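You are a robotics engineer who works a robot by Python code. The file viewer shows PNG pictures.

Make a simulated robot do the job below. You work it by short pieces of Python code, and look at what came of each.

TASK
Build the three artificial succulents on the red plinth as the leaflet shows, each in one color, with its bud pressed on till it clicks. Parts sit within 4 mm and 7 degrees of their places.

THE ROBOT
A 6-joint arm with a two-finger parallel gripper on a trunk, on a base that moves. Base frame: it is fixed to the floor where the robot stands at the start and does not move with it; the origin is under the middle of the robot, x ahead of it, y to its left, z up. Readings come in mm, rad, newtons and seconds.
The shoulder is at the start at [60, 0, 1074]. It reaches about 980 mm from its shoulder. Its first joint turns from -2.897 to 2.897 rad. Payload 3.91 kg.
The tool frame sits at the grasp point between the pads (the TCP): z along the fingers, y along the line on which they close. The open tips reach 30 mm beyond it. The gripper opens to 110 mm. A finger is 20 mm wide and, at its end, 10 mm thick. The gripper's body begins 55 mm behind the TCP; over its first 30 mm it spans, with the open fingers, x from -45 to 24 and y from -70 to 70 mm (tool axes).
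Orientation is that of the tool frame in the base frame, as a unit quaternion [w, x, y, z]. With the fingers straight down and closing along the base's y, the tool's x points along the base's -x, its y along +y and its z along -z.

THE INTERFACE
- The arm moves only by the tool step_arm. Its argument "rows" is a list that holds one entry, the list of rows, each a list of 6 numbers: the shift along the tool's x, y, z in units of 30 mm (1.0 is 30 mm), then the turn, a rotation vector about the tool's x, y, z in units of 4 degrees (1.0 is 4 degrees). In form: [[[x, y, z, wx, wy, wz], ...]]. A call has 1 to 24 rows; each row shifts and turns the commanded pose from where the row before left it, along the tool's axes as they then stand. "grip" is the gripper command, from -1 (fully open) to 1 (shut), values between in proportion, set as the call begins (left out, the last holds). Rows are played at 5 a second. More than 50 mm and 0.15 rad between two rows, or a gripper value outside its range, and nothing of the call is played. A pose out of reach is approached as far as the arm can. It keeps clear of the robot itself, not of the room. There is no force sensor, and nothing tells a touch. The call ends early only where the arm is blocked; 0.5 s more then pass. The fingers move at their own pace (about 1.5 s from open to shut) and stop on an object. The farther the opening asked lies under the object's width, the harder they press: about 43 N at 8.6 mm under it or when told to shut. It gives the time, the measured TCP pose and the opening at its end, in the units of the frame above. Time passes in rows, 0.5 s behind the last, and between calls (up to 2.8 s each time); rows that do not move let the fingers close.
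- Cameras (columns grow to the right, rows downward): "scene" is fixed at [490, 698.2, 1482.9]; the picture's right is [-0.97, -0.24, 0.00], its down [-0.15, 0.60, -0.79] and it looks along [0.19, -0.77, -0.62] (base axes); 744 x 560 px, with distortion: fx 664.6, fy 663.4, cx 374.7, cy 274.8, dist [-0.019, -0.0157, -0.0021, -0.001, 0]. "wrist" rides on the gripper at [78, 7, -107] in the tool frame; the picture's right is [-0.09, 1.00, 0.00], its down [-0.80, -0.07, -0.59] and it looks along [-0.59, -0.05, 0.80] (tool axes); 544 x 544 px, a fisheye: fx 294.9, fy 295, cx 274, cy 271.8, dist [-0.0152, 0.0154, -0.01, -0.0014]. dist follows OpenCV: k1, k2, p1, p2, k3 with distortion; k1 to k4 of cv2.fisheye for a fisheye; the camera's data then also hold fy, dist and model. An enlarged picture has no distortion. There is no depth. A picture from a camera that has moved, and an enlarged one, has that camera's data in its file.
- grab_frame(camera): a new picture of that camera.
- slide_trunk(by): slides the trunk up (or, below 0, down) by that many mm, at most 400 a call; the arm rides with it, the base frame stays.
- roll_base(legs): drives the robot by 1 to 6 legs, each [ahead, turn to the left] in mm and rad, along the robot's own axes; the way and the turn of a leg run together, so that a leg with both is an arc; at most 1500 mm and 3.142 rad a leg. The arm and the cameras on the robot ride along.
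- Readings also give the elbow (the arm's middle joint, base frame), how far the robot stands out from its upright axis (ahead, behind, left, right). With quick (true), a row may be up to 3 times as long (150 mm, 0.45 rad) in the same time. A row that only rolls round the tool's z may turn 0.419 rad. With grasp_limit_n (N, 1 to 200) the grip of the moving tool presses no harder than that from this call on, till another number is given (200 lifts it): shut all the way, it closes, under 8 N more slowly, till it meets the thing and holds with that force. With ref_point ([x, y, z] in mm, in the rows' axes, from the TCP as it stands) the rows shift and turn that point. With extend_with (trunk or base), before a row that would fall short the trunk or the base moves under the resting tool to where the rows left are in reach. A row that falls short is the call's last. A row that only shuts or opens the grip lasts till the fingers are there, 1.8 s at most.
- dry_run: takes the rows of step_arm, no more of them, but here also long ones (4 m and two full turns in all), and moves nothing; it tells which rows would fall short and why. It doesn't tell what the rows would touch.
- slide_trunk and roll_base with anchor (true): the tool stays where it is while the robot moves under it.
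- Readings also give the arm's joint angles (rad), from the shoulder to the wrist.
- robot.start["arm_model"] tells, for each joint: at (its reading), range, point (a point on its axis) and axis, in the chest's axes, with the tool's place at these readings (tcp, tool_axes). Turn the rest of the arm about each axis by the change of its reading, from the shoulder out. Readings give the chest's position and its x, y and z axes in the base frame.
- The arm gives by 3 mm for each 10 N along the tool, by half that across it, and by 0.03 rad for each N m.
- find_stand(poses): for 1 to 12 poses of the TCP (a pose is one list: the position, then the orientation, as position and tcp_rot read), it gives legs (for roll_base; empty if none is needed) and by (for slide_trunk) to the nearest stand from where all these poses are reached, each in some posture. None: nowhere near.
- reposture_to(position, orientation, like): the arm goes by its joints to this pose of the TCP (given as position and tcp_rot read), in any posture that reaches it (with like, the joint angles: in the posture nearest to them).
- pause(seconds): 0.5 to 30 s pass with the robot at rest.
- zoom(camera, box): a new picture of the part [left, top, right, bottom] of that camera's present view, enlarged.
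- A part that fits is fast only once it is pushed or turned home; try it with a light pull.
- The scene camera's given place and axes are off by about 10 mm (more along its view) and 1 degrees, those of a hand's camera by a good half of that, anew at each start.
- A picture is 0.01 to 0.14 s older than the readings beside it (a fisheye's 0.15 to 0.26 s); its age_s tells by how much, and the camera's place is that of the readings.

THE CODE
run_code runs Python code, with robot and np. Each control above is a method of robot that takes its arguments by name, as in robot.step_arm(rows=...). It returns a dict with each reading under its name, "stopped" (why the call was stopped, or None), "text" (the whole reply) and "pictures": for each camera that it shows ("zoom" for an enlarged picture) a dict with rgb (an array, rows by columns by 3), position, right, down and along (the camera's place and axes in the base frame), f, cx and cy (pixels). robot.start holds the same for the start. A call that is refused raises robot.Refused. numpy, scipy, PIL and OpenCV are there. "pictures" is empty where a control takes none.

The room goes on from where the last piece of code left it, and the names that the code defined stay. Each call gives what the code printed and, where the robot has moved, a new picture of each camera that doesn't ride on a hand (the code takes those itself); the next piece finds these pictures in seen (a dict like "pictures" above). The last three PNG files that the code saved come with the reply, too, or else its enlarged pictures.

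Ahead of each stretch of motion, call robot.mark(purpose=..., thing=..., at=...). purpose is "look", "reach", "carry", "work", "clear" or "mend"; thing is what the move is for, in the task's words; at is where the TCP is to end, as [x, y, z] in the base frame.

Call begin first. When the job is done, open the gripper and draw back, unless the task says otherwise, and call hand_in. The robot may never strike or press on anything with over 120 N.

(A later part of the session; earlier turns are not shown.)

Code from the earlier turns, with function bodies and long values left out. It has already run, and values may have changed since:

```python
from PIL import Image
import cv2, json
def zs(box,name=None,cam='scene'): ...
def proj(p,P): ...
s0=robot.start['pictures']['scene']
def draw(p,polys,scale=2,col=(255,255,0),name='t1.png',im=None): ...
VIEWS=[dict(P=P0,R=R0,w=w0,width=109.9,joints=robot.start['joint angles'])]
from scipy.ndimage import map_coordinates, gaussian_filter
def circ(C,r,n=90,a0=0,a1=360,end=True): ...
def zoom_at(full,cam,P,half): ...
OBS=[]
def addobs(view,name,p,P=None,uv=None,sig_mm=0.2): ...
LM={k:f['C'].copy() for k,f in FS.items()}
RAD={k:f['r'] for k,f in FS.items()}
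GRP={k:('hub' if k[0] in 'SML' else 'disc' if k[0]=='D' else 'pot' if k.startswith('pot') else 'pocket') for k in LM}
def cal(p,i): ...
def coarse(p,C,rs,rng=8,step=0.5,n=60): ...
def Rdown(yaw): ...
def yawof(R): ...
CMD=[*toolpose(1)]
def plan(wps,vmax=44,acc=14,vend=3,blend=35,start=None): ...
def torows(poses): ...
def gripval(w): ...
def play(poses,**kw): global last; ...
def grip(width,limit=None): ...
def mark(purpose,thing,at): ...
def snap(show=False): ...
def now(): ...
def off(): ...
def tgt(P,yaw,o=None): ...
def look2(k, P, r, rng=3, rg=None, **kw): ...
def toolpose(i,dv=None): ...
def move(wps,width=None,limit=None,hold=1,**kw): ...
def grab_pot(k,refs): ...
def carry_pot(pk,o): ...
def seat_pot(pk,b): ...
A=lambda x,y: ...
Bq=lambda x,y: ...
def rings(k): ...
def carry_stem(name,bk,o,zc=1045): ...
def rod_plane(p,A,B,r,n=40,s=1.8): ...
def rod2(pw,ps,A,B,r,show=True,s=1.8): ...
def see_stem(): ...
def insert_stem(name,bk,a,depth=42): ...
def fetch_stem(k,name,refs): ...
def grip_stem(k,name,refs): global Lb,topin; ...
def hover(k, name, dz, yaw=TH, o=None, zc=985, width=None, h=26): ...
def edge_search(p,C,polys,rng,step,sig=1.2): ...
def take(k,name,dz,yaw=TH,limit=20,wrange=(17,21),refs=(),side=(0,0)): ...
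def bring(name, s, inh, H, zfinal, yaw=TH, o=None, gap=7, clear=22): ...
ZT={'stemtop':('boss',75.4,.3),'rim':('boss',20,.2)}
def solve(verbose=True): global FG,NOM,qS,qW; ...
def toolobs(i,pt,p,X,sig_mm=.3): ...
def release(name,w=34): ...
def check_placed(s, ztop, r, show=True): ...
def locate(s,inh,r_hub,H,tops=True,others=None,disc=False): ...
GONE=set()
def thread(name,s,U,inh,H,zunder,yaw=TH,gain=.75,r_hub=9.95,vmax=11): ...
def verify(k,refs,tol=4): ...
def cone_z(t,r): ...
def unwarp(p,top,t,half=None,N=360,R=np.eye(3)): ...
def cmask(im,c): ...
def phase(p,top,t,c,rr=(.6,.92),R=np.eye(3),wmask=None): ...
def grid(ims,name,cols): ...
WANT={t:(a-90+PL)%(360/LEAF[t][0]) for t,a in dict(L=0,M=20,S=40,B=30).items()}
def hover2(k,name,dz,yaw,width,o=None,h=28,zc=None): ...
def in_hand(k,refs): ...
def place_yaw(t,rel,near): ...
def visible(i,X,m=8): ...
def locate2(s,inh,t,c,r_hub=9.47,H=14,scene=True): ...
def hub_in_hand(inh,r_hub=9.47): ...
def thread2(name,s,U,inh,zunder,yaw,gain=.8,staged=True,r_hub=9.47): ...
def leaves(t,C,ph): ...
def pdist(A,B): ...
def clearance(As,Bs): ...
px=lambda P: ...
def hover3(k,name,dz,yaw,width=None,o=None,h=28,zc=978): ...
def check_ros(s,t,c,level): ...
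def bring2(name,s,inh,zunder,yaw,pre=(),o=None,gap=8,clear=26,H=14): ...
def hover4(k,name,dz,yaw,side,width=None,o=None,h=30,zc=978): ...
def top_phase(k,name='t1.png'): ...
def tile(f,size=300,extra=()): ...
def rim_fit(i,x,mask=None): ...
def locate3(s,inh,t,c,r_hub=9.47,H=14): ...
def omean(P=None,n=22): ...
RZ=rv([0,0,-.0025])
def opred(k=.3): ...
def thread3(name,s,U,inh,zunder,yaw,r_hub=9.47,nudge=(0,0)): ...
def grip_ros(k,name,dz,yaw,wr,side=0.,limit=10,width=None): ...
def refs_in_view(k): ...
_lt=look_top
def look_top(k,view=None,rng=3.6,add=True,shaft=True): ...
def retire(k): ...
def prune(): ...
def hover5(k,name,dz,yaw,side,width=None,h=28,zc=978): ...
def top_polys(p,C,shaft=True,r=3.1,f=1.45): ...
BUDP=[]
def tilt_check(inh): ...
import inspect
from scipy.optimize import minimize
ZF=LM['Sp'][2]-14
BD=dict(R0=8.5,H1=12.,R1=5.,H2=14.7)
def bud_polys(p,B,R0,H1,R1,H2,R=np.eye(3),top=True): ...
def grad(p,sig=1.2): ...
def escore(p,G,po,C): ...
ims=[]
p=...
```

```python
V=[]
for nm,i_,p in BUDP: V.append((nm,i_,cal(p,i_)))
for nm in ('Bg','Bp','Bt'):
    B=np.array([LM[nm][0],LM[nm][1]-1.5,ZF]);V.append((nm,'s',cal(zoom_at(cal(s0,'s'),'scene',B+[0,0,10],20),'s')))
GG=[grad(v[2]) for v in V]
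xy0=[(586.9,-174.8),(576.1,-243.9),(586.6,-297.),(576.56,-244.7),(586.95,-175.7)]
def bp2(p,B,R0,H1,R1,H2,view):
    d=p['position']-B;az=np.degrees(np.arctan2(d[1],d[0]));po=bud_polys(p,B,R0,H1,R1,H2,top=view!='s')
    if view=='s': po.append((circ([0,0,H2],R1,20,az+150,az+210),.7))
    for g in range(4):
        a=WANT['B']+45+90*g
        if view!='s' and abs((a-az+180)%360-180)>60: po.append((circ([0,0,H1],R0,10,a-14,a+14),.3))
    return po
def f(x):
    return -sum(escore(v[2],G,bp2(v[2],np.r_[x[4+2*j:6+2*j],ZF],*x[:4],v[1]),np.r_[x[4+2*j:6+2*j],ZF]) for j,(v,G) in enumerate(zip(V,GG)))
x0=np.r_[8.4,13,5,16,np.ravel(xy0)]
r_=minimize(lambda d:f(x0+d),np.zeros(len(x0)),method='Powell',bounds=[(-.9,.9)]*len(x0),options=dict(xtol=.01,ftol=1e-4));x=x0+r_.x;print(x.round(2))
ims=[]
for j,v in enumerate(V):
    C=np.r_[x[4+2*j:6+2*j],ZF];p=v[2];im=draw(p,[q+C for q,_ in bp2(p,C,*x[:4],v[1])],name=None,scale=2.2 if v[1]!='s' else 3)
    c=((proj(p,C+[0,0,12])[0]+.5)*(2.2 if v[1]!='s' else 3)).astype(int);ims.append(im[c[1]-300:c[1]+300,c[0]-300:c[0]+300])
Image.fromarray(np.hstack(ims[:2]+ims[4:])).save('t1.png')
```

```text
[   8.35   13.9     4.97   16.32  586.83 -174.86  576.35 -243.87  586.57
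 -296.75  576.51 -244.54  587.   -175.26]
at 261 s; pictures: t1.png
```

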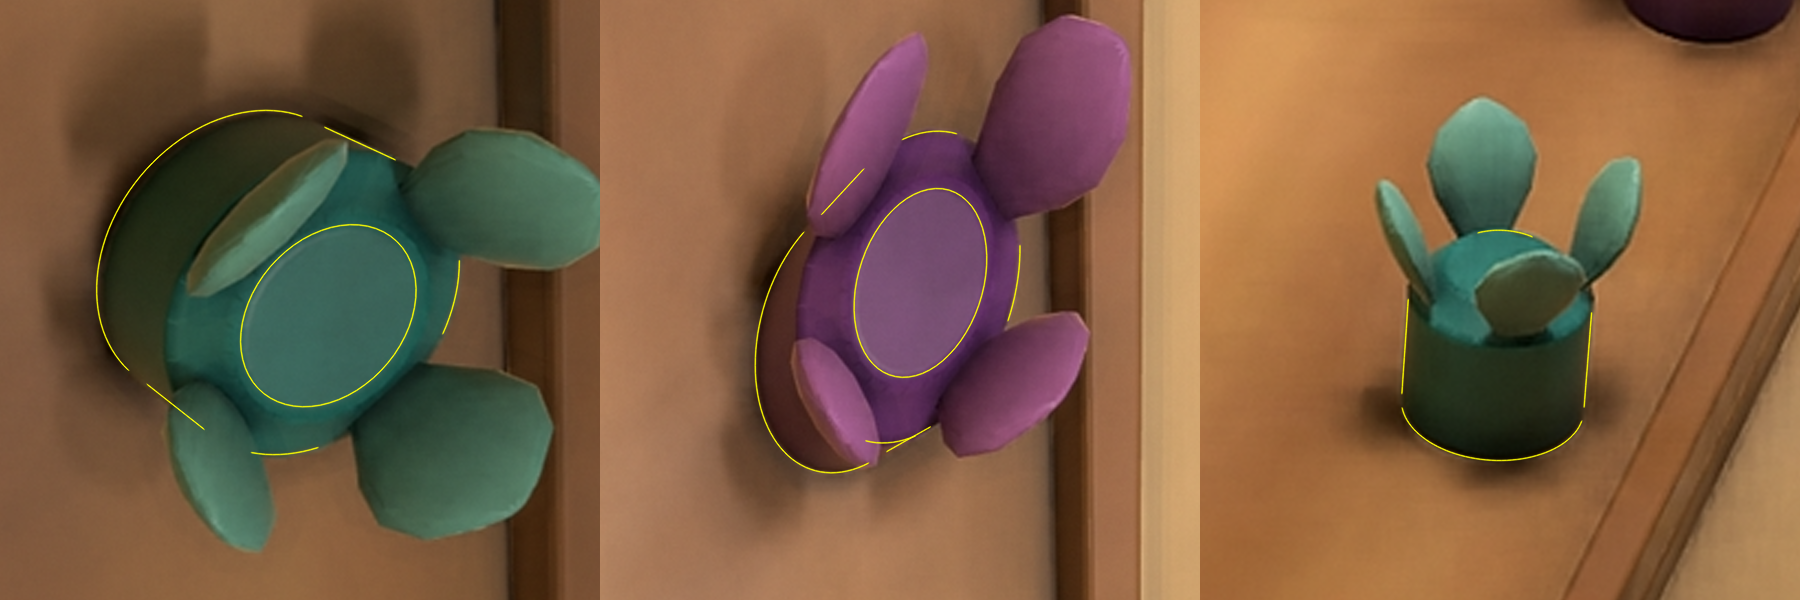

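```python
BD=dict(R0=8.4,H1=13.8,R1=4.97,H2=16.3);HB=BD['H2']
for nm,xy in (('Bg',(586.6,-296.7)),('Bp',(576.4,-244.2)),('Bt',(586.9,-175.0))):
    LM[nm]=np.r_[xy,ZF+HB];RAD[nm]=4.97
print([ (o[0],o[1]) for o in OBS if o[1][0]=='B'], GRP.get('Sp'),GRP.get('Bg'),ZT)
k='Bg';name='green bud';yaw=np.radians(WANT['B']+45);DZ=39.5-HB
ps=plan([([722,19,978],yawof(CMD[1])),tgt(LM[k]+[0,0,DZ],yaw)])
d=robot.dry_run(rows=[torows(ps)]);print(d['text'][:400])
```

```text
[] hub None {'stemtop': ('boss', 75.4, 0.3), 'rim': ('boss', 20, 0.2), 'level1': ('boss', 38, 0.3), 'level2': ('boss', 52, 0.3), 'level3': ('boss', 66, 0.3)}
every row is in reach
at 261 s; pictures: scene
```

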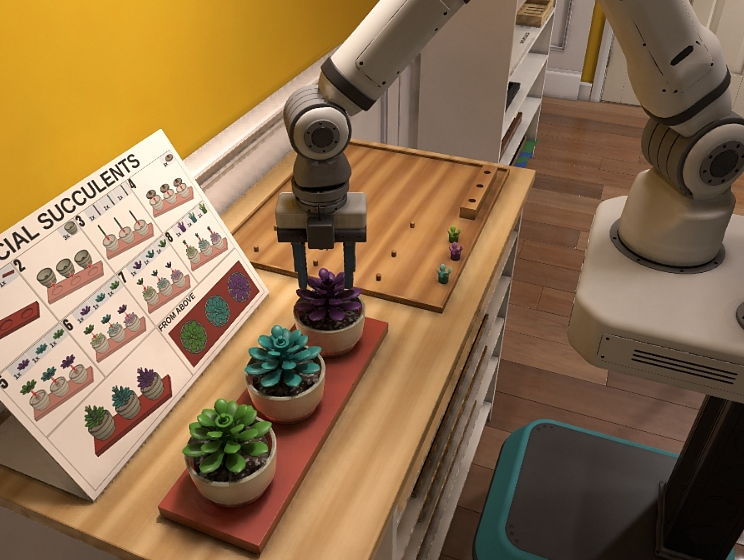

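```python
def bud_fit(B,view=None,rng=3,R=np.eye(3)):
    """B: base centre; returns base- and top-based estimates of the base centre"""
    i=len(VIEWS)-1 if view is None else view;full=s0 if i=='s' else VIEWS[i]['w']
    p=cal(zoom_at(cal(full,i),'scene' if i=='s' else 'wrist',B+[0,0,10],19),i)
    po=bud_polys(p,B,**BD,R=R,top=i!='s')
    if i=='s':
        d=p['position']-B;az=np.degrees(np.arctan2(d[1],d[0]));po.append((circ([0,0,HB],BD['R1'],20,az+150,az+210),.7))
    C,_=edge_search(p,B,po,rng,.2);C,sc=edge_search(p,C,po,.3,.05)
    Cb,_=edge_search(p,C,po[:3],1.2,.06);Ct=edge_search(p,C,po[3:],1.2,.06)[0] if i!='s' else C
    im=draw(p,[q+Cb for q,_ in po[:3]]+[q+Ct for q,_ in po[3:]],name=None,scale=1.5 if i!='s' else 2.4)
    if i=='s':
        c=((proj(p,C+[0,0,10])[0]+.5)*2.4).astype(int);im=im[c[1]-408:c[1]+408,c[0]-408:c[0]+408]
    return dict(C=C,Cb=Cb,Ct=Ct,sc=sc,p=p,im=im)
release('small purple rosette',w=66)
hover5(k,name,DZ,yaw,0.,h=30)
fw=bud_fit(LM[k]-[0,0,HB]);fs=bud_fit(LM[k]-[0,0,HB],'s')
for q in(fw,fs):print({a:np.round(q[a],2) for a in('C','Cb','Ct','sc')})
Image.fromarray(np.hstack([fw['im'],fs['im']])).save('t1.png')
check_ros('R','S','p',3)
```

```text
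t 261.3 rows 1 cmd [722.4  19.2 946.9] err [ 2.1 -0.3  2.7] [-1. -2.  3.] w 66.6 stop None
t 264.2 rows 14 cmd [ 584.3 -296.2  870.7] err [ 1.  -1.8  4.5] [ 3.  2. -2.] w 66.6 stop None
view 87 mount [  76.8    7.2 -105.9] pic-cmd [ 1.15 -1.69  4.2 ] [ 2.6  1.8 -2.2]
{'C': array([ 587.1 , -295.9 ,  804.11]), 'Cb': array([ 587.34, -295.6 ,  804.11]), 'Ct': array([ 587.16, -295.9 ,  804.11]), 'sc': np.float64(0.44)}
{'C': array([ 586.45, -296.8 ,  804.11]), 'Cb': array([ 586.45, -296.86,  804.11]), 'Ct': array([ 586.45, -296.8 ,  804.11]), 'sc': np.float64(0.63)}
tR s d [-0.45  0.05] score 1.26
placed R S top z 922.9 expected 923.3 off axis [-0.4  0.6] stem lean [0.58 0.42] angle err -4.4 q 0.08
at 264 s; pictures: scene, w.png, t1.png, t3.png
```

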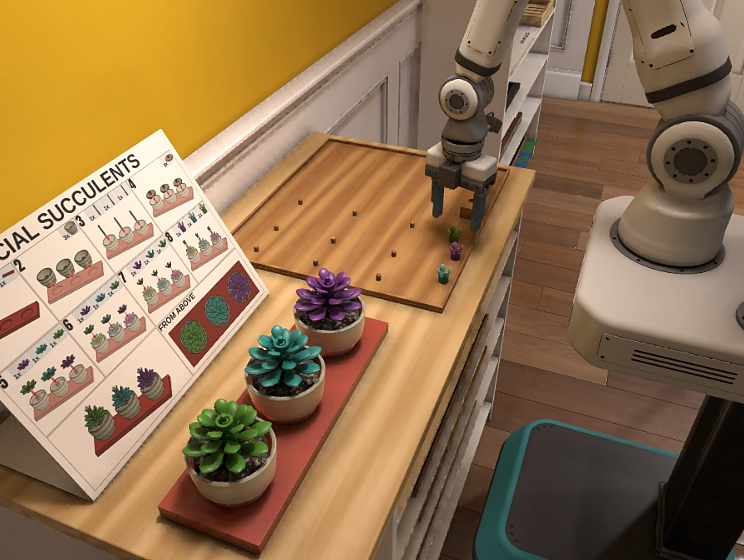

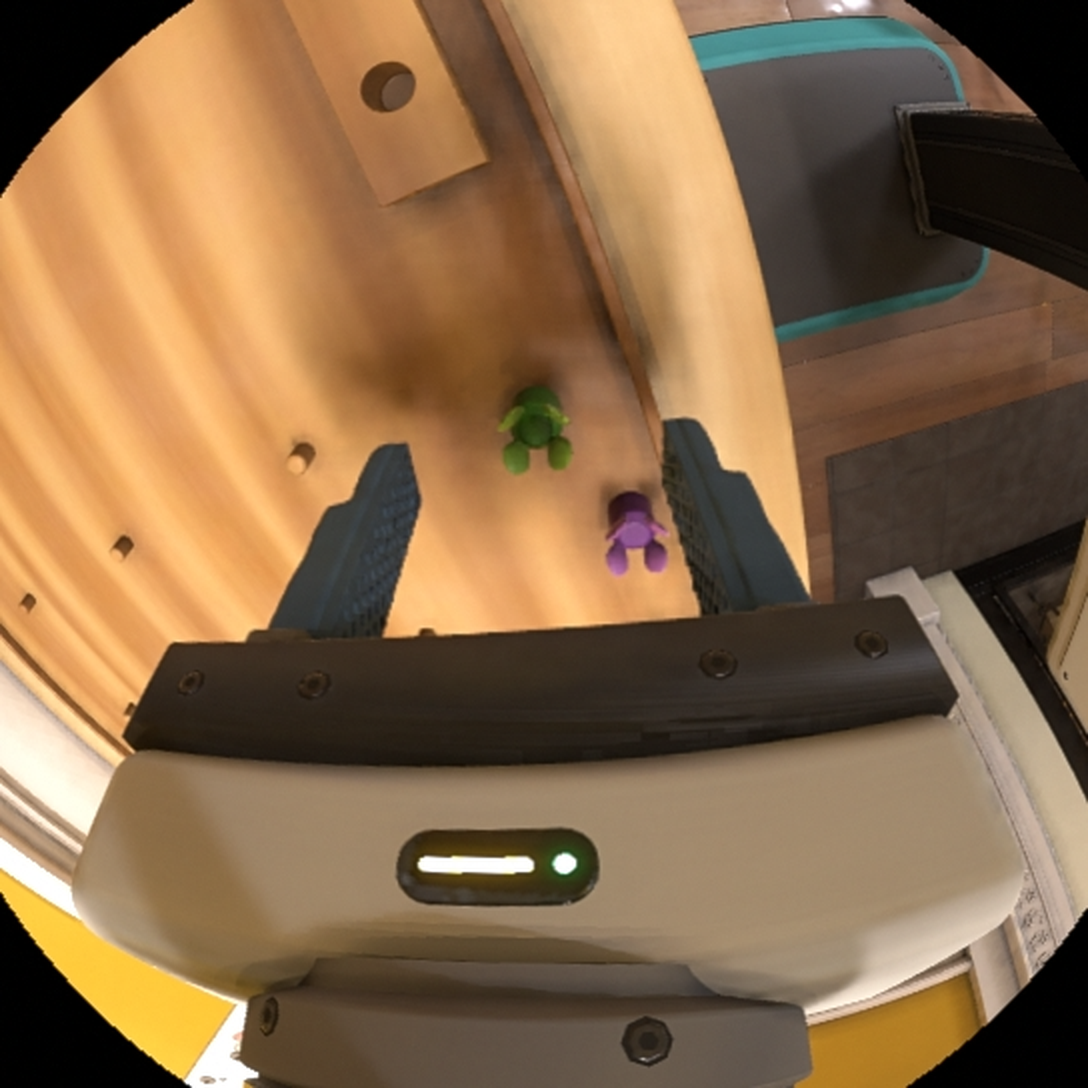

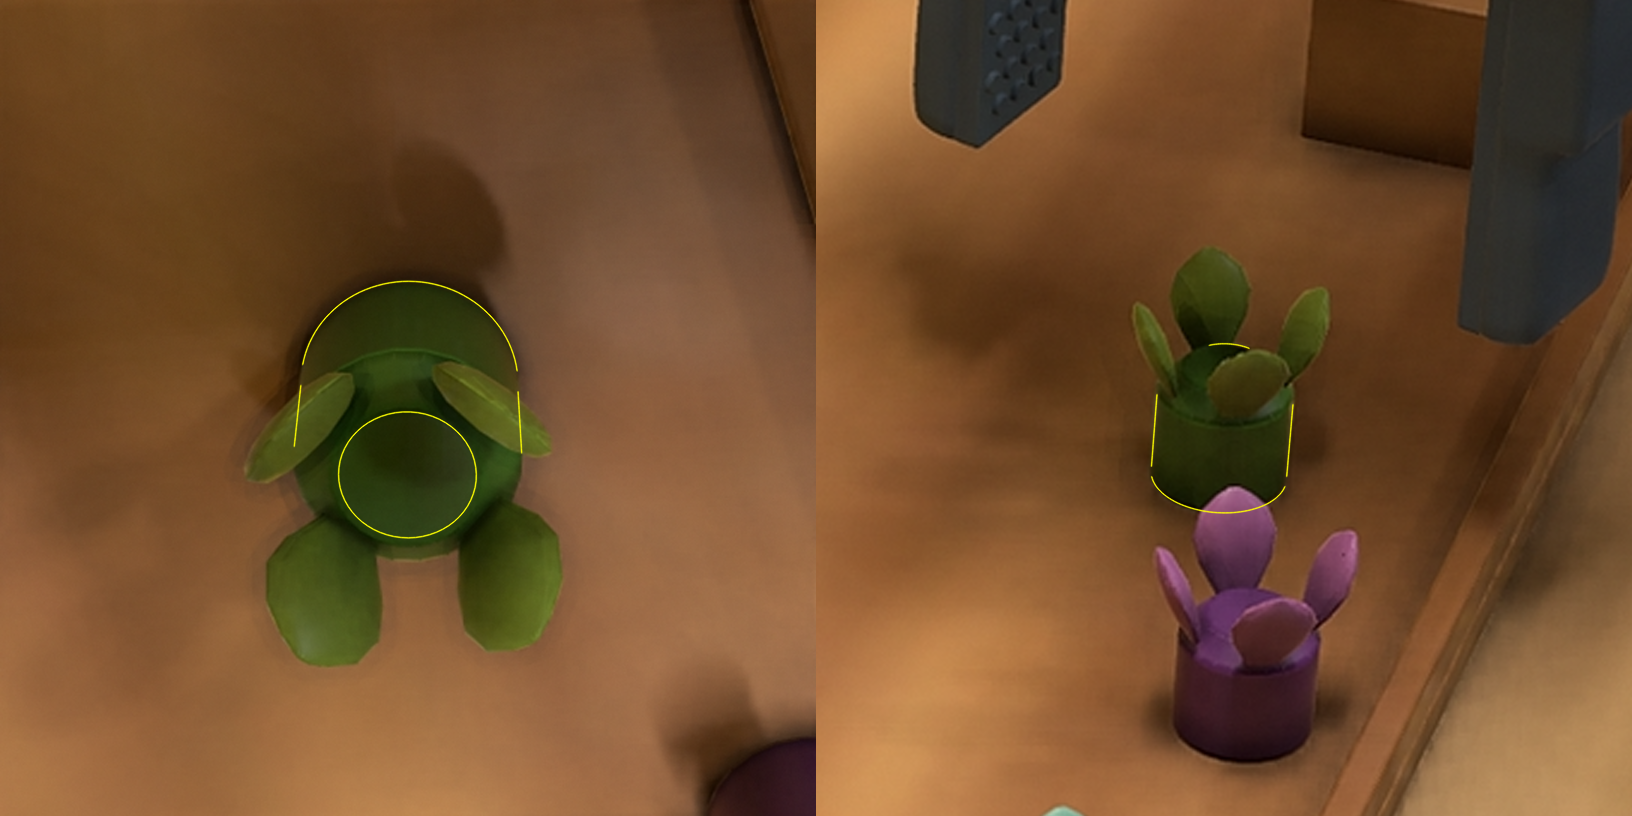

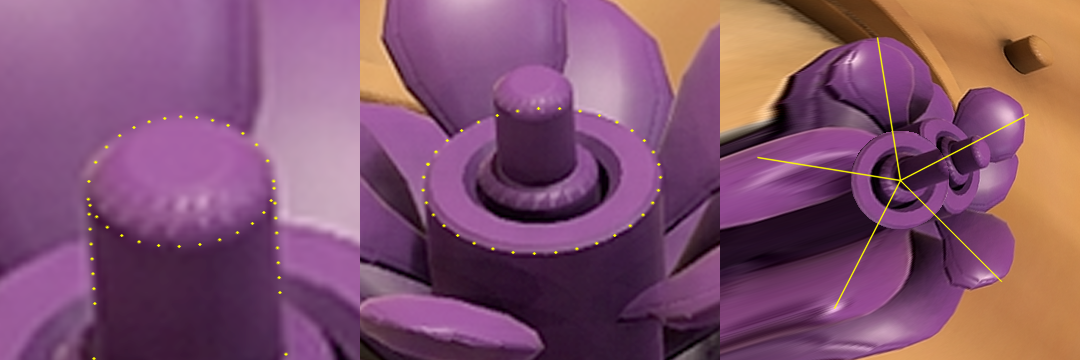

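```python
for nm in('Bg','Bp','Bt'):GRP[nm]='budtop'
ZT['budtop']=('hub',HB-14,.15)
def bud_obs(nm,view=None):
    i=len(VIEWS)-1 if view is None else view
    q=bud_fit(LM[nm]-[0,0,HB],view);addobs(i,nm,q['p'],q['Ct']+[0,0,HB]);print(nm,i,'d',(q['Ct']+[0,0,HB]-LM[nm])[:2].round(2),'base-top',(q['Cb']-q['Ct'])[:2].round(2),'sc',round(q['sc'],2));return q
bud_obs('Bg');bud_obs('Bp')
for nm in('Bg','Bp','Bt'):bud_obs(nm,'s')
solve(True);P,R=now();print('rel',(R.T@(LM[k]-P)).round(2),'off',off()[0].round(2),opred()[0].round(2))
def down_bud(k,name,yaw,width=34):
    P,R=now();G=LM[k]+[0,0,DZ];mark('reach',name,G);o=opred(.5)
    move([tgt(G+[0,0,(P[2]-G[2])*.7],yaw,o)+(3,),tgt(G,yaw,o)],vmax=10,acc=6,vend=2,hold=1,width=width)
    snap(True);q=bud_obs(k);solve(False);P,R=now()
    print('rel',(R.T@(LM[k]-P)).round(2),'direct',(R.T@(q['Ct']+[0,0,HB]-P)).round(2),'off',off()[0].round(2));Image.fromarray(q['im']).save('t1.png');return q
q=down_bud(k,name,yaw)
```

```text
Bg 87 d [0.55 0.79] base-top [-0.18 -0.6 ] sc 0.43
Bp 87 d [ 0.76 -0.15] base-top [0.24 0.6 ] sc 0.53
Bg s d [-0.15 -0.1 ] base-top [ 0.   -0.06] sc 0.62
Bp s d [ 0.1 -0.4] base-top [0. 0.] sc 0.87
Bt s d [ 0.1 -0.5] base-top [0. 0.] sc 0.96
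qW [-1.26  2.73 -1.49] [  0.9 -13.3   5.4] qS [  6.5  -1.8 -10. ] [-16.1  -7.8  -8.6] cost 78.6 rms mm 0.09
z {'boss': 857.4, 'budtop': 820.5, 'disc': 828.1, 'hub': 818.1, 'pocket': 819.7, 'pot': 870.3, 'rim': 877.5, 'stemtop': 932.8}
worst [('s', 'boss11', 0.41), (0, 'pM', 0.29), ('s', 'D1_31', 0.26), (11, 'boss11', 0.25), ('s', 'Mp_69', 0.23)] tool []
rel [-2.22 -0.92 54.34] off [ 0.62 -1.93  4.09] [ 1.53 -1.18  3.93]
t 265.9 rows 6 cmd [ 585.3 -294.9  839.7] err [ 1.6 -1.6  3.6] [ 2.  4. -4.] w 45.5 stop None
view 88 mount [  76.8    7.5 -106.2] pic-cmd [ 1.56 -1.31  3.45] [ 3.   4.5 -2.6]
Bg 88 d [0.29 1.43] base-top [-0.72 -1.62] sc 0.44
rel [-0.85  0.44 22.23] direct [-1.97  0.62 22.32] off [ 1.44 -2.08  3.05]
at 266 s; pictures: scene, w.png, t1.png
```

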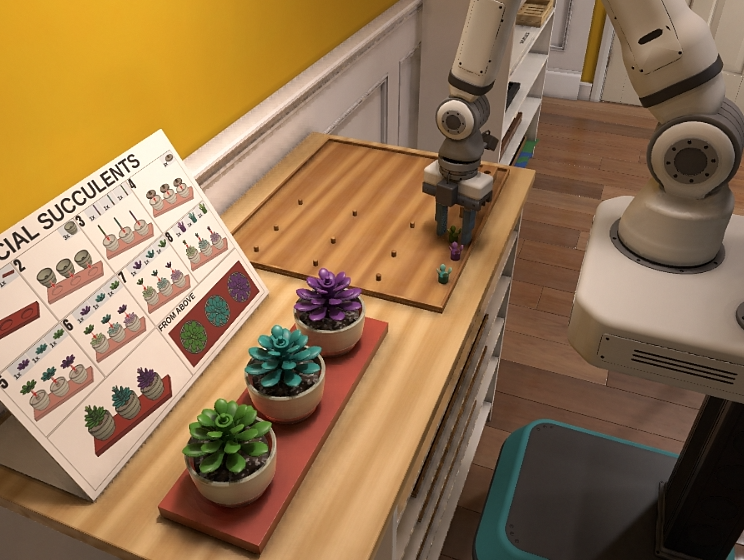

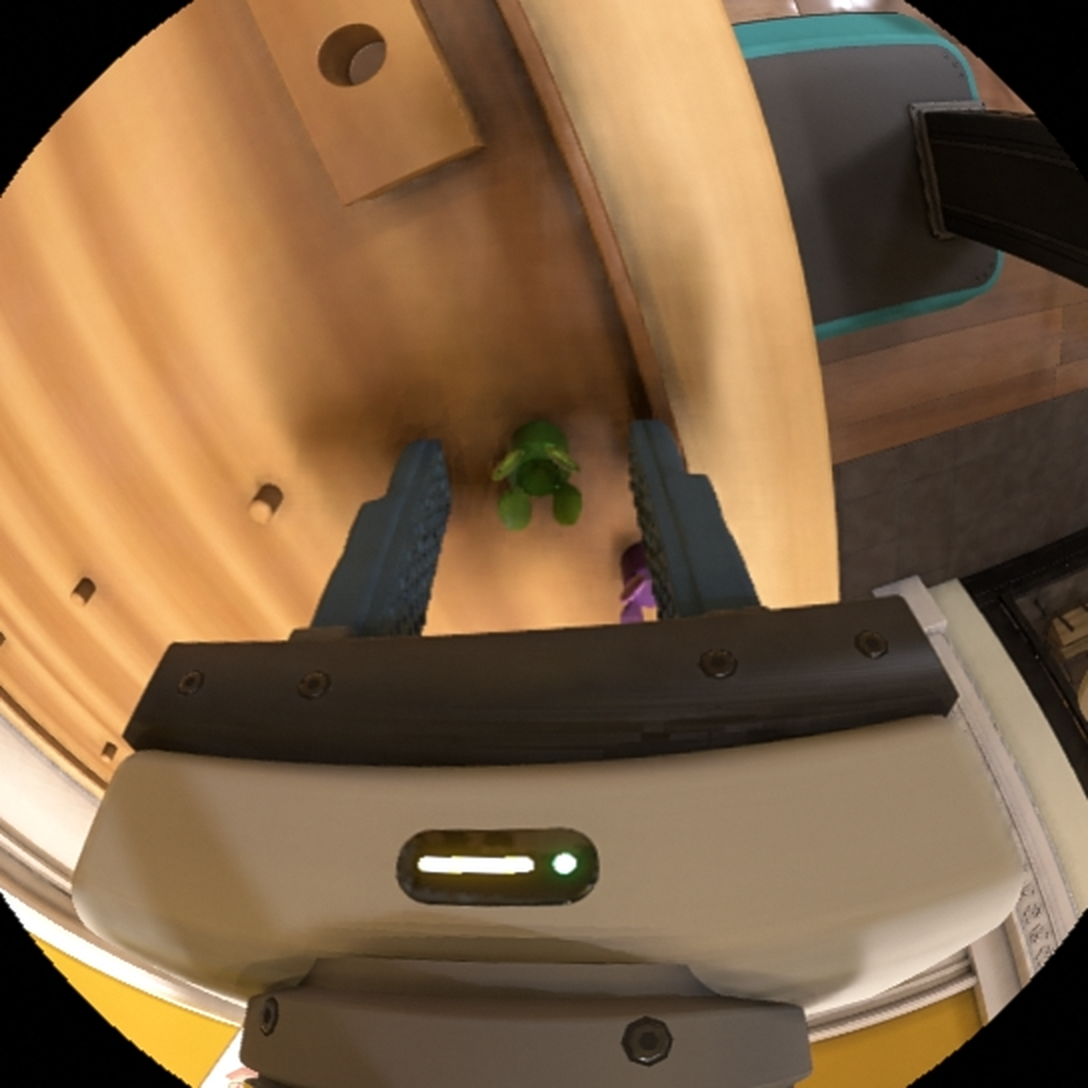

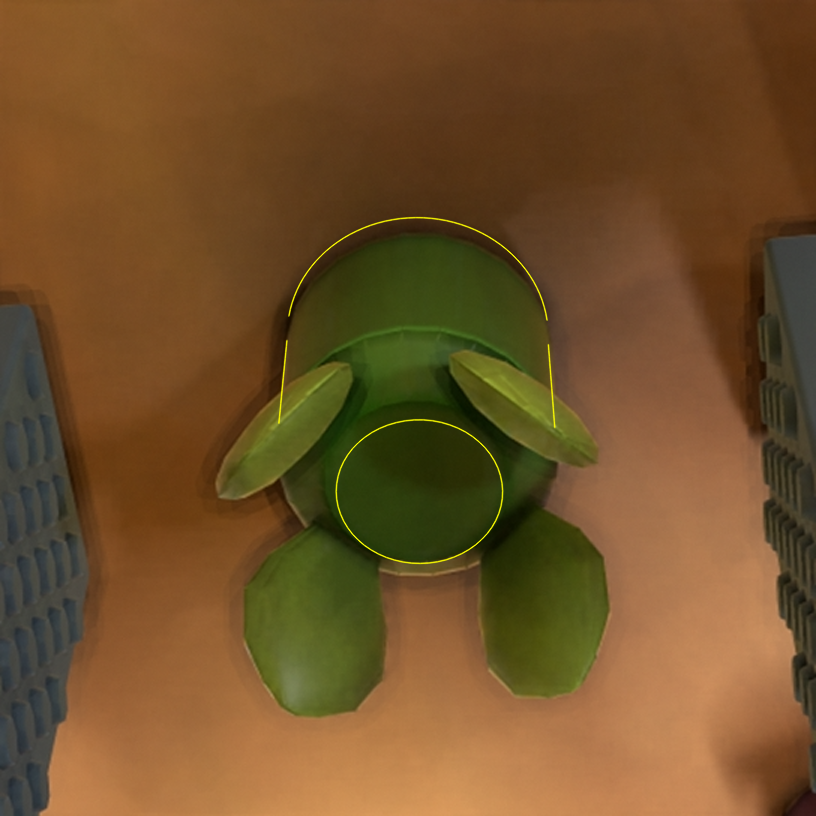

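```python
def chroma_p(p):
    a=gaussian_filter(p['rgb'].astype(float),(.7,.7,0))+4;c=a/a.sum(2,keepdims=True);q=dict(p);q['rgb']=np.clip(c*330,0,255);return q
def arc_masked(r,z,az,spans,n=8):
    return [circ([0,0,z],r,n,az+a-h,az+a+h) for a,h in spans]
def bud_fit(B,view=None,rng=2.4,R=np.eye(3),leafaz=None,base_w=1.5):
    i=len(VIEWS)-1 if view is None else view;full=s0 if i=='s' else VIEWS[i]['w']
    p=cal(zoom_at(cal(full,i),'scene' if i=='s' else 'wrist',B+[0,0,10],19),i);pc=chroma_p(p);G=grad(p);Gc=grad(pc)
    R0,H1,R1,H2=[BD[a] for a in('R0','H1','R1','H2')]
    d=p['position']-B;az=np.degrees(np.arctan2(d[1],d[0]));la=WANT['B'] if leafaz is None else leafaz
    base=[(circ([0,0,.25],R0,50,az-80,az+80),base_w)]
    for sg in(-1,1):
        a=np.radians(az+sg*90);base.append((np.c_[np.full(14,R0*np.cos(a)),np.full(14,R0*np.sin(a)),np.linspace(.5,H1-(2.5 if i=='s' else 7),14)],.5))
    top=[];topc=[]
    if i=='s': topc=[(circ([0,0,H2],R1,20,az+150,az+210),.5)]
    else:
        top=[(circ([0,0,H2],R1,60),1)]
        for g in range(4):
            a=la+45+90*g;e=abs((a-az+180)%360-180)
            if e<50: top.append((circ([0,0,BD['H1n']],R0,16,a-24,a+24),.8))
            elif e>130: topc.append((circ([0,0,H1],R0,12,a-17,a+17),.5))
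    def sc(C,which):
        return (escore(p,Gc,base,C) if 'b' in which else 0)+((escore(p,G,top,C)+escore(p,Gc,topc,C)) if 't' in which else 0)
    def best(C,which,rng,step):
        g=np.arange(-rng,rng+1e-6,step);D=np.array([(a,b,0) for a in g for b in g]);v=[sc(C+e,which) for e in D];return C+D[np.argmax(v)],max(v)
    C,_=best(B,'bt',rng,.3);C,s_=best(C,'bt',.3,.06)
    Cb=best(C,'b',.8,.08)[0];Ct=best(C,'t',.8,.08)[0] if i!='s' else C
    S_=1.5 if i!='s' else 2.4
    im=draw(p,[q+Cb for q,_ in base]+[q+Ct for q,_ in top+topc],name=None,scale=S_)
    if i=='s':
        c=((proj(p,C+[0,0,10])[0]+.5)*2.4).astype(int);im=im[c[1]-408:c[1]+408,c[0]-408:c[0]+408]
    return dict(C=C,Cb=Cb,Ct=Ct,sc=s_,p=p,im=im)
BD['H1n']=13.5
def bud_obs(nm,view=None):
    i=len(VIEWS)-1 if view is None else view
    q=bud_fit(LM[nm]-[0,0,HB],view);addobs(i,nm,q['p'],q['C']+[0,0,HB]);print(nm,i,'d',(q['C']+[0,0,HB]-LM[nm])[:2].round(2),'base-top',(q['Cb']-q['Ct'])[:2].round(2),'sc',round(q['sc'],2));return q
q=bud_obs('Bg');qs=bud_obs('Bp','s');bud_obs('Bt','s');solve(False);P,R=now()
print('rel',(R.T@(LM[k]-P)).round(2),'direct',(R.T@(q['C']+[0,0,HB]-P)).round(2),'off',off()[0].round(2));Image.fromarray(np.hstack([q['im'],qs['im']])).save('t1.png')
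```

```text
Bg 88 d [-0.3  -0.72] base-top [0.16 0.08] sc 0.67
Bp s d [-0.12 -0.36] base-top [ 0.08 -0.24] sc 0.53
Bt s d [ 0.12 -0.42] base-top [ 0.   -0.16] sc 0.56
rel [-0.17  0.39 22.46] direct [ 0.34  0.44 22.45] off [ 1.62 -1.71  3.26]
at 266 s; pictures: t1.png
```

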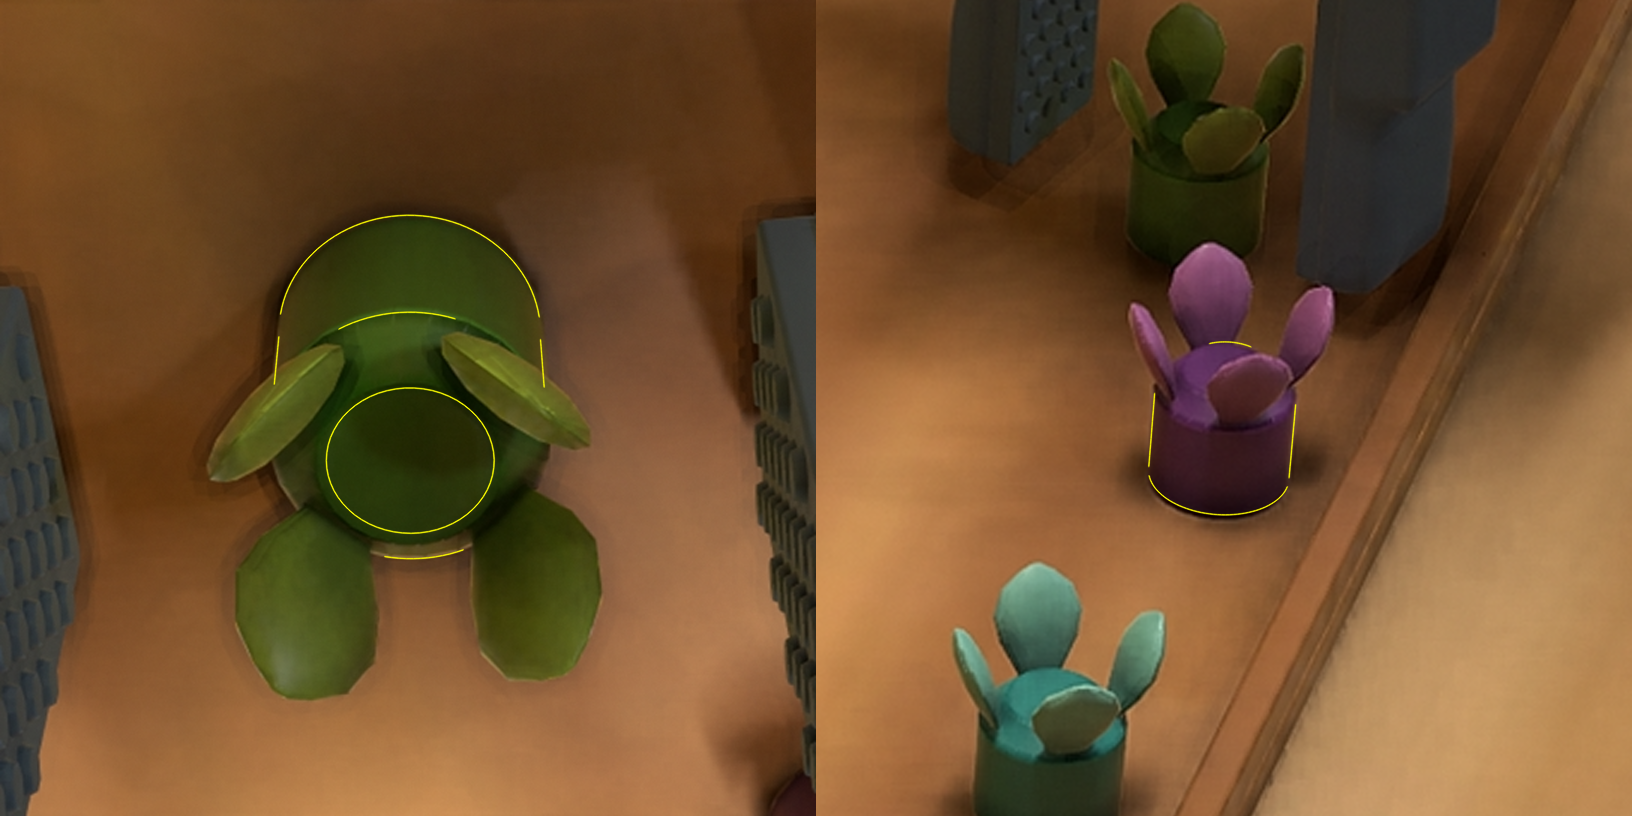

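```python
def grip_bud(k,limit=38):
    r=grip(0,limit=limit);snap(True);old=LM[k].copy();retire(k);GONE.add(k);P,R=now()
    q=bud_fit(LM[k]-[0,0,HB]);Image.fromarray(q['im']).save('t1.png')
    b=R.T@(q['Cb']-P);t=R.T@(q['Ct']-P);print('base in hand',b.round(2),'by top',t.round(2),'tilt deg',np.degrees((b-t)[:2]/14).round(1),'moved',(q['C']+[0,0,HB]-old).round(2))
    return R.T@(q['C']-P),q
inb,q=grip_bud(k)
```

```text
t 266.9 rows 1 cmd [ 585.3 -294.9  839.7] err [ 1.9 -1.6  3.1] [ 2.  4. -4.] w 20.1 stop None
view 89 mount [  76.7    7.4 -106.2] pic-cmd [ 1.88 -1.26  2.94] [ 3.   4.9 -2.5]
base in hand [-0.31 -0.38 38.43] by top [-0.14 -0.19 38.43] tilt deg [-0.7 -0.8] moved [0.78 0.24 0.  ]
at 267 s; pictures: scene, w.png, t1.png
```

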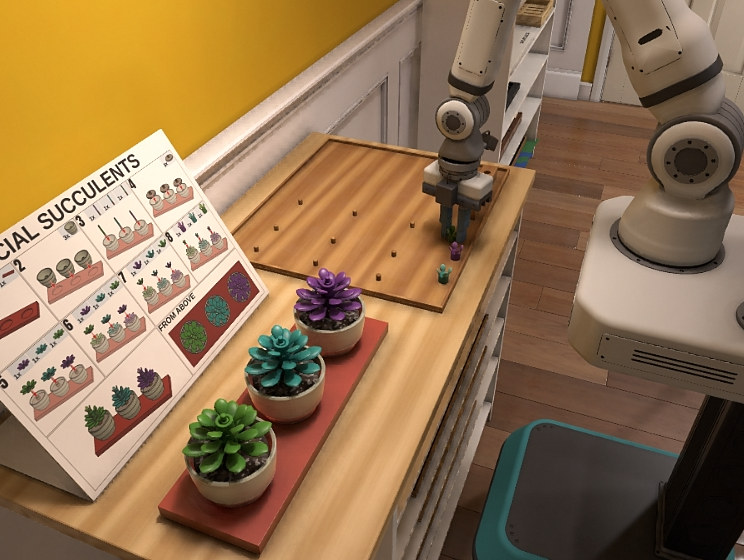

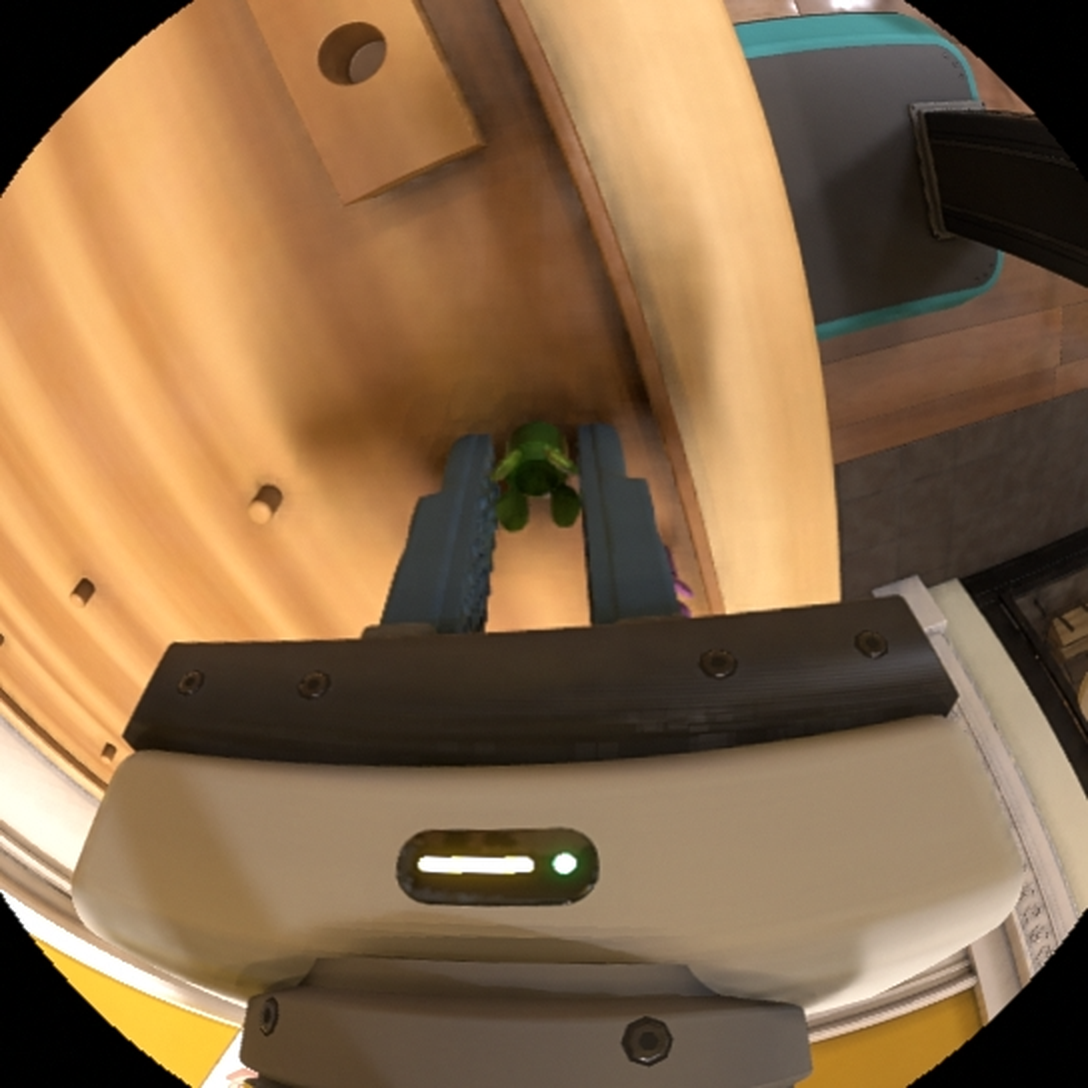

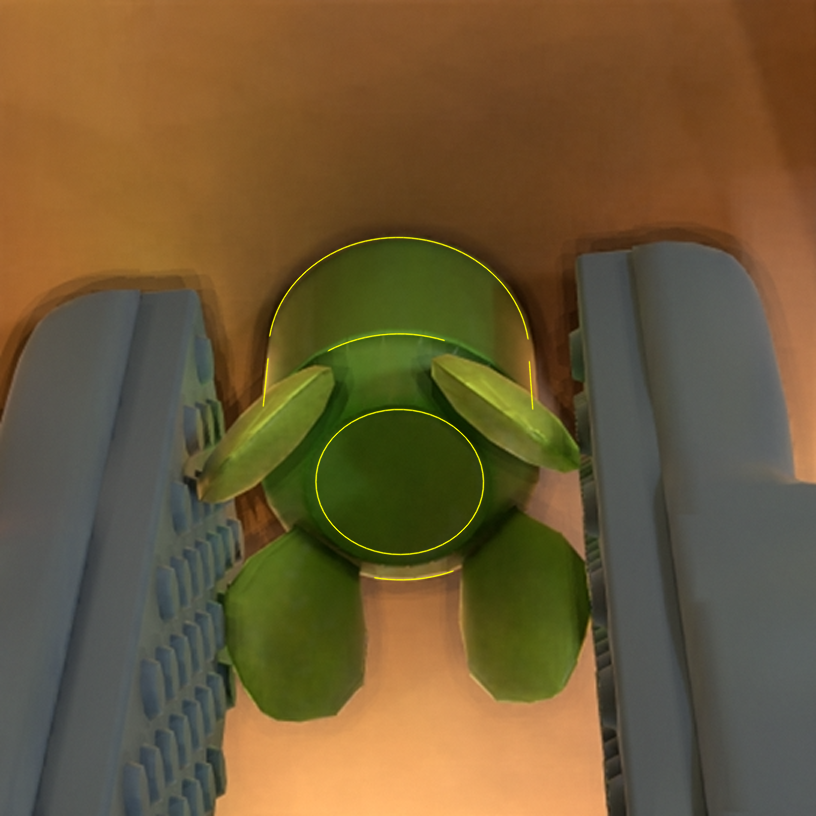

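```python
s='L';retire('t'+s) if any(o[1]=='t'+s for o in OBS) else None
f=look_top('t'+s,'s',shaft=False);solve(False);print(LM['tL'],LM['hL'],LM['pL'],LM['rL'],LM['bL'])
ZS=LM['bL'][2]+66.4
bring2(name,s,inb,ZS,yaw,o=(omean(LM['t'+s]),RZ),gap=7,clear=26,H=0)
i=len(VIEWS)-1;P,R=now();X=P+R@inb
p=cal(zoom_at(cal(VIEWS[i]['w'],i),'wrist',X-[0,0,6],26),i);ps=cal(zoom_at(cal(s0,'s'),'scene',X-[0,0,3],26),'s')
po=[circ(X,8.4),circ(X+[0,0,HB],5),circ(LM['h'+s],9.47),circ(LM['t'+s]-[0,0,1],3.1)]
Image.fromarray(np.hstack([draw(q_,po,name=None,scale=1.6)[:870] for q_ in(p,ps)])).save('t1.png');print('base - tip',(X-LM['t'+s]).round(2))
```

```text
tL s d [0.   0.05] score 1.06
[762.26615667 275.04568202 932.79470957] [762.56285111 274.8008664  923.37423472] [761.57788665 274.8796316  819.69635444] [762.1568621 273.3614776 877.4792303] [761.99508492 274.0749067  857.37423434]
t 270.9 rows 19 cmd [759.2 275.7 975.1] err [ 3.2 -0.2  2.6] [ 3. -1. -4.] w 20.2 stop None
view 90 mount [  78.5    6.4 -107.6] pic-cmd [ 3.27 -0.83  3.18] [ 3.1  0.7 -1.7]
base - tip [ 0.45 -0.05  7.03]
at 271 s; pictures: scene, w.png
```

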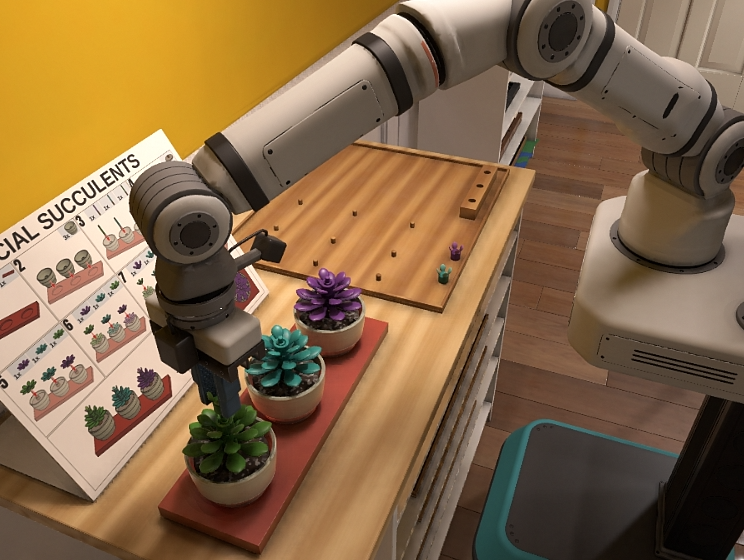

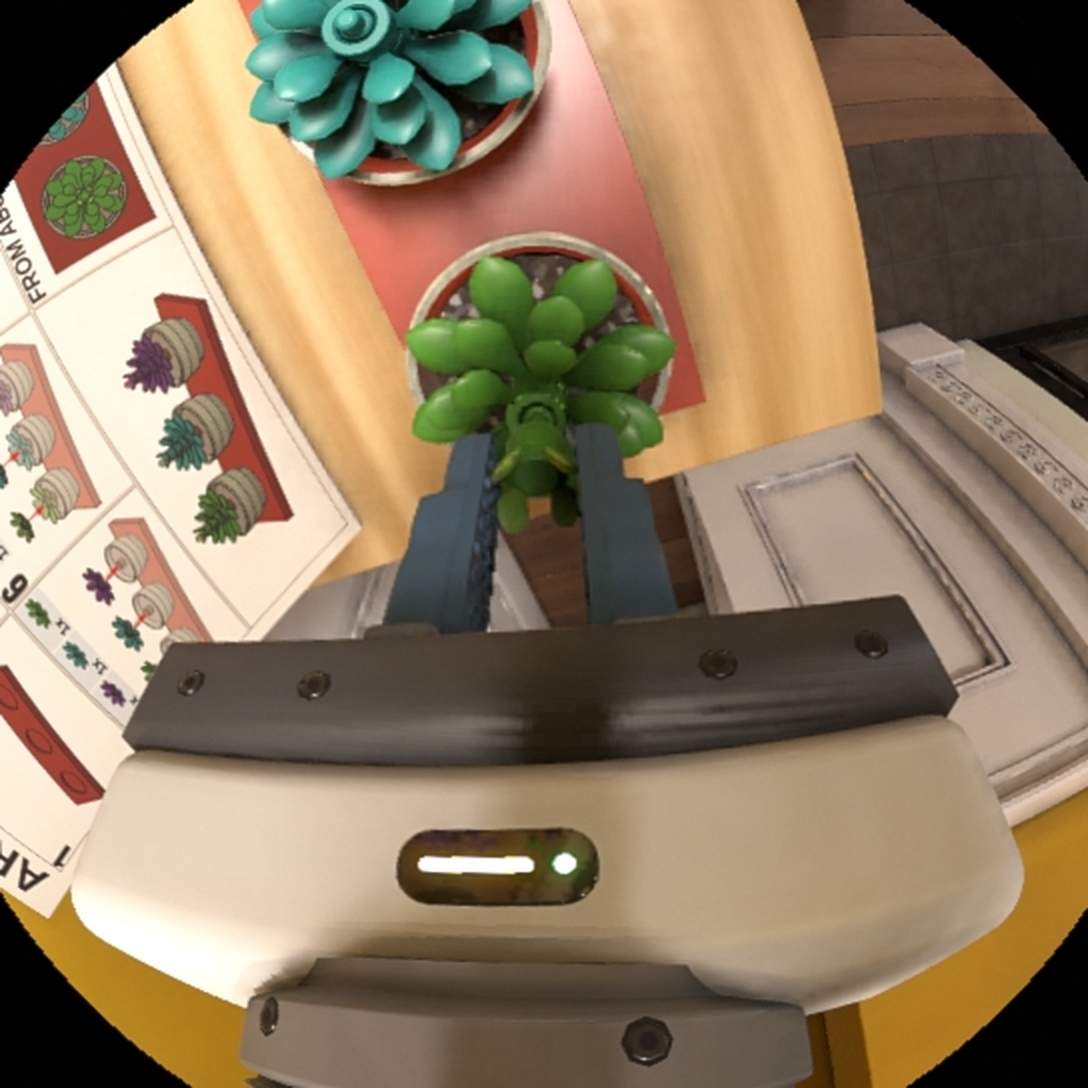

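```python
def hub_fit(i,s,rng=2.4):
    P,R=toolpose(i);C=LM['h'+s];p=cal(zoom_at(cal(VIEWS[i]['w'],i),'wrist',C,16),i);d=p['position']-C;az=np.degrees(np.arctan2(d[1],d[0]))
    po=[(circ([0,0,0],9.3,50,az-95,az+95),1),(circ([0,0,0],6.5,40,az-85,az+85),1)]
    X,sc=edge_search(p,C,po,rng,.15);X,sc=edge_search(p,X,po,.2,.04);return dict(C=X,p=p,im=draw(p,[q+X for q,_ in po],name=None,scale=1.5),sc=sc)
def held_bud(i,inb,rng=1.8):
    P,R=toolpose(i);B=P+R@inb;p=cal(zoom_at(cal(VIEWS[i]['w'],i),'wrist',B+[0,0,10],16),i);d=p['position']-B;az=np.degrees(np.arctan2(d[1],d[0]))
    top=[(circ([0,0,HB],BD['R1'],60),1),(circ([0,0,BD['H1n']],BD['R0'],16,az-24,az+24),.8)];base=[(circ([0,0,.25],BD['R0'],50,az-80,az+80),1.5)]
    C,sc=edge_search(p,B,top+base,rng,.15);C,sc=edge_search(p,C,top+base,.2,.04)
    Cb=edge_search(p,C,base,.6,.06)[0];Ct=edge_search(p,C,top,.6,.06)[0]
    return dict(C=C,Cb=Cb,Ct=Ct,p=p,inb=R.T@(C-P),im=draw(p,[q+Cb for q,_ in base]+[q+Ct for q,_ in top],name=None,scale=1.5))
h=hub_fit(i,s);b=held_bud(i,inb)
print('hub d',(h['C']-LM['h'+s]).round(2),'in hand',b['inb'].round(2),'was',inb.round(2),'base-top',(b['Cb']-b['Ct']).round(2))
print('bud - hub',(b['C']-h['C']).round(2),'tip - hub',(LM['t'+s]-LM['h'+s]).round(2))
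Image.fromarray(np.hstack([h['im'],b['im']])).save('t1.png')
Image.fromarray(draw(ps,po,name=None,scale=1.5)).save('t2.png')
```

```text
hub d [ 0.26 -0.19  0.  ] in hand [-0.17 -0.17 38.43] was [-0.17 -0.26 38.43] base-top [0.   0.06 0.  ]
bud - hub [-0.18  0.43 16.45] tip - hub [-0.3   0.24  9.42]
at 271 s; pictures: t1.png, t2.png
```

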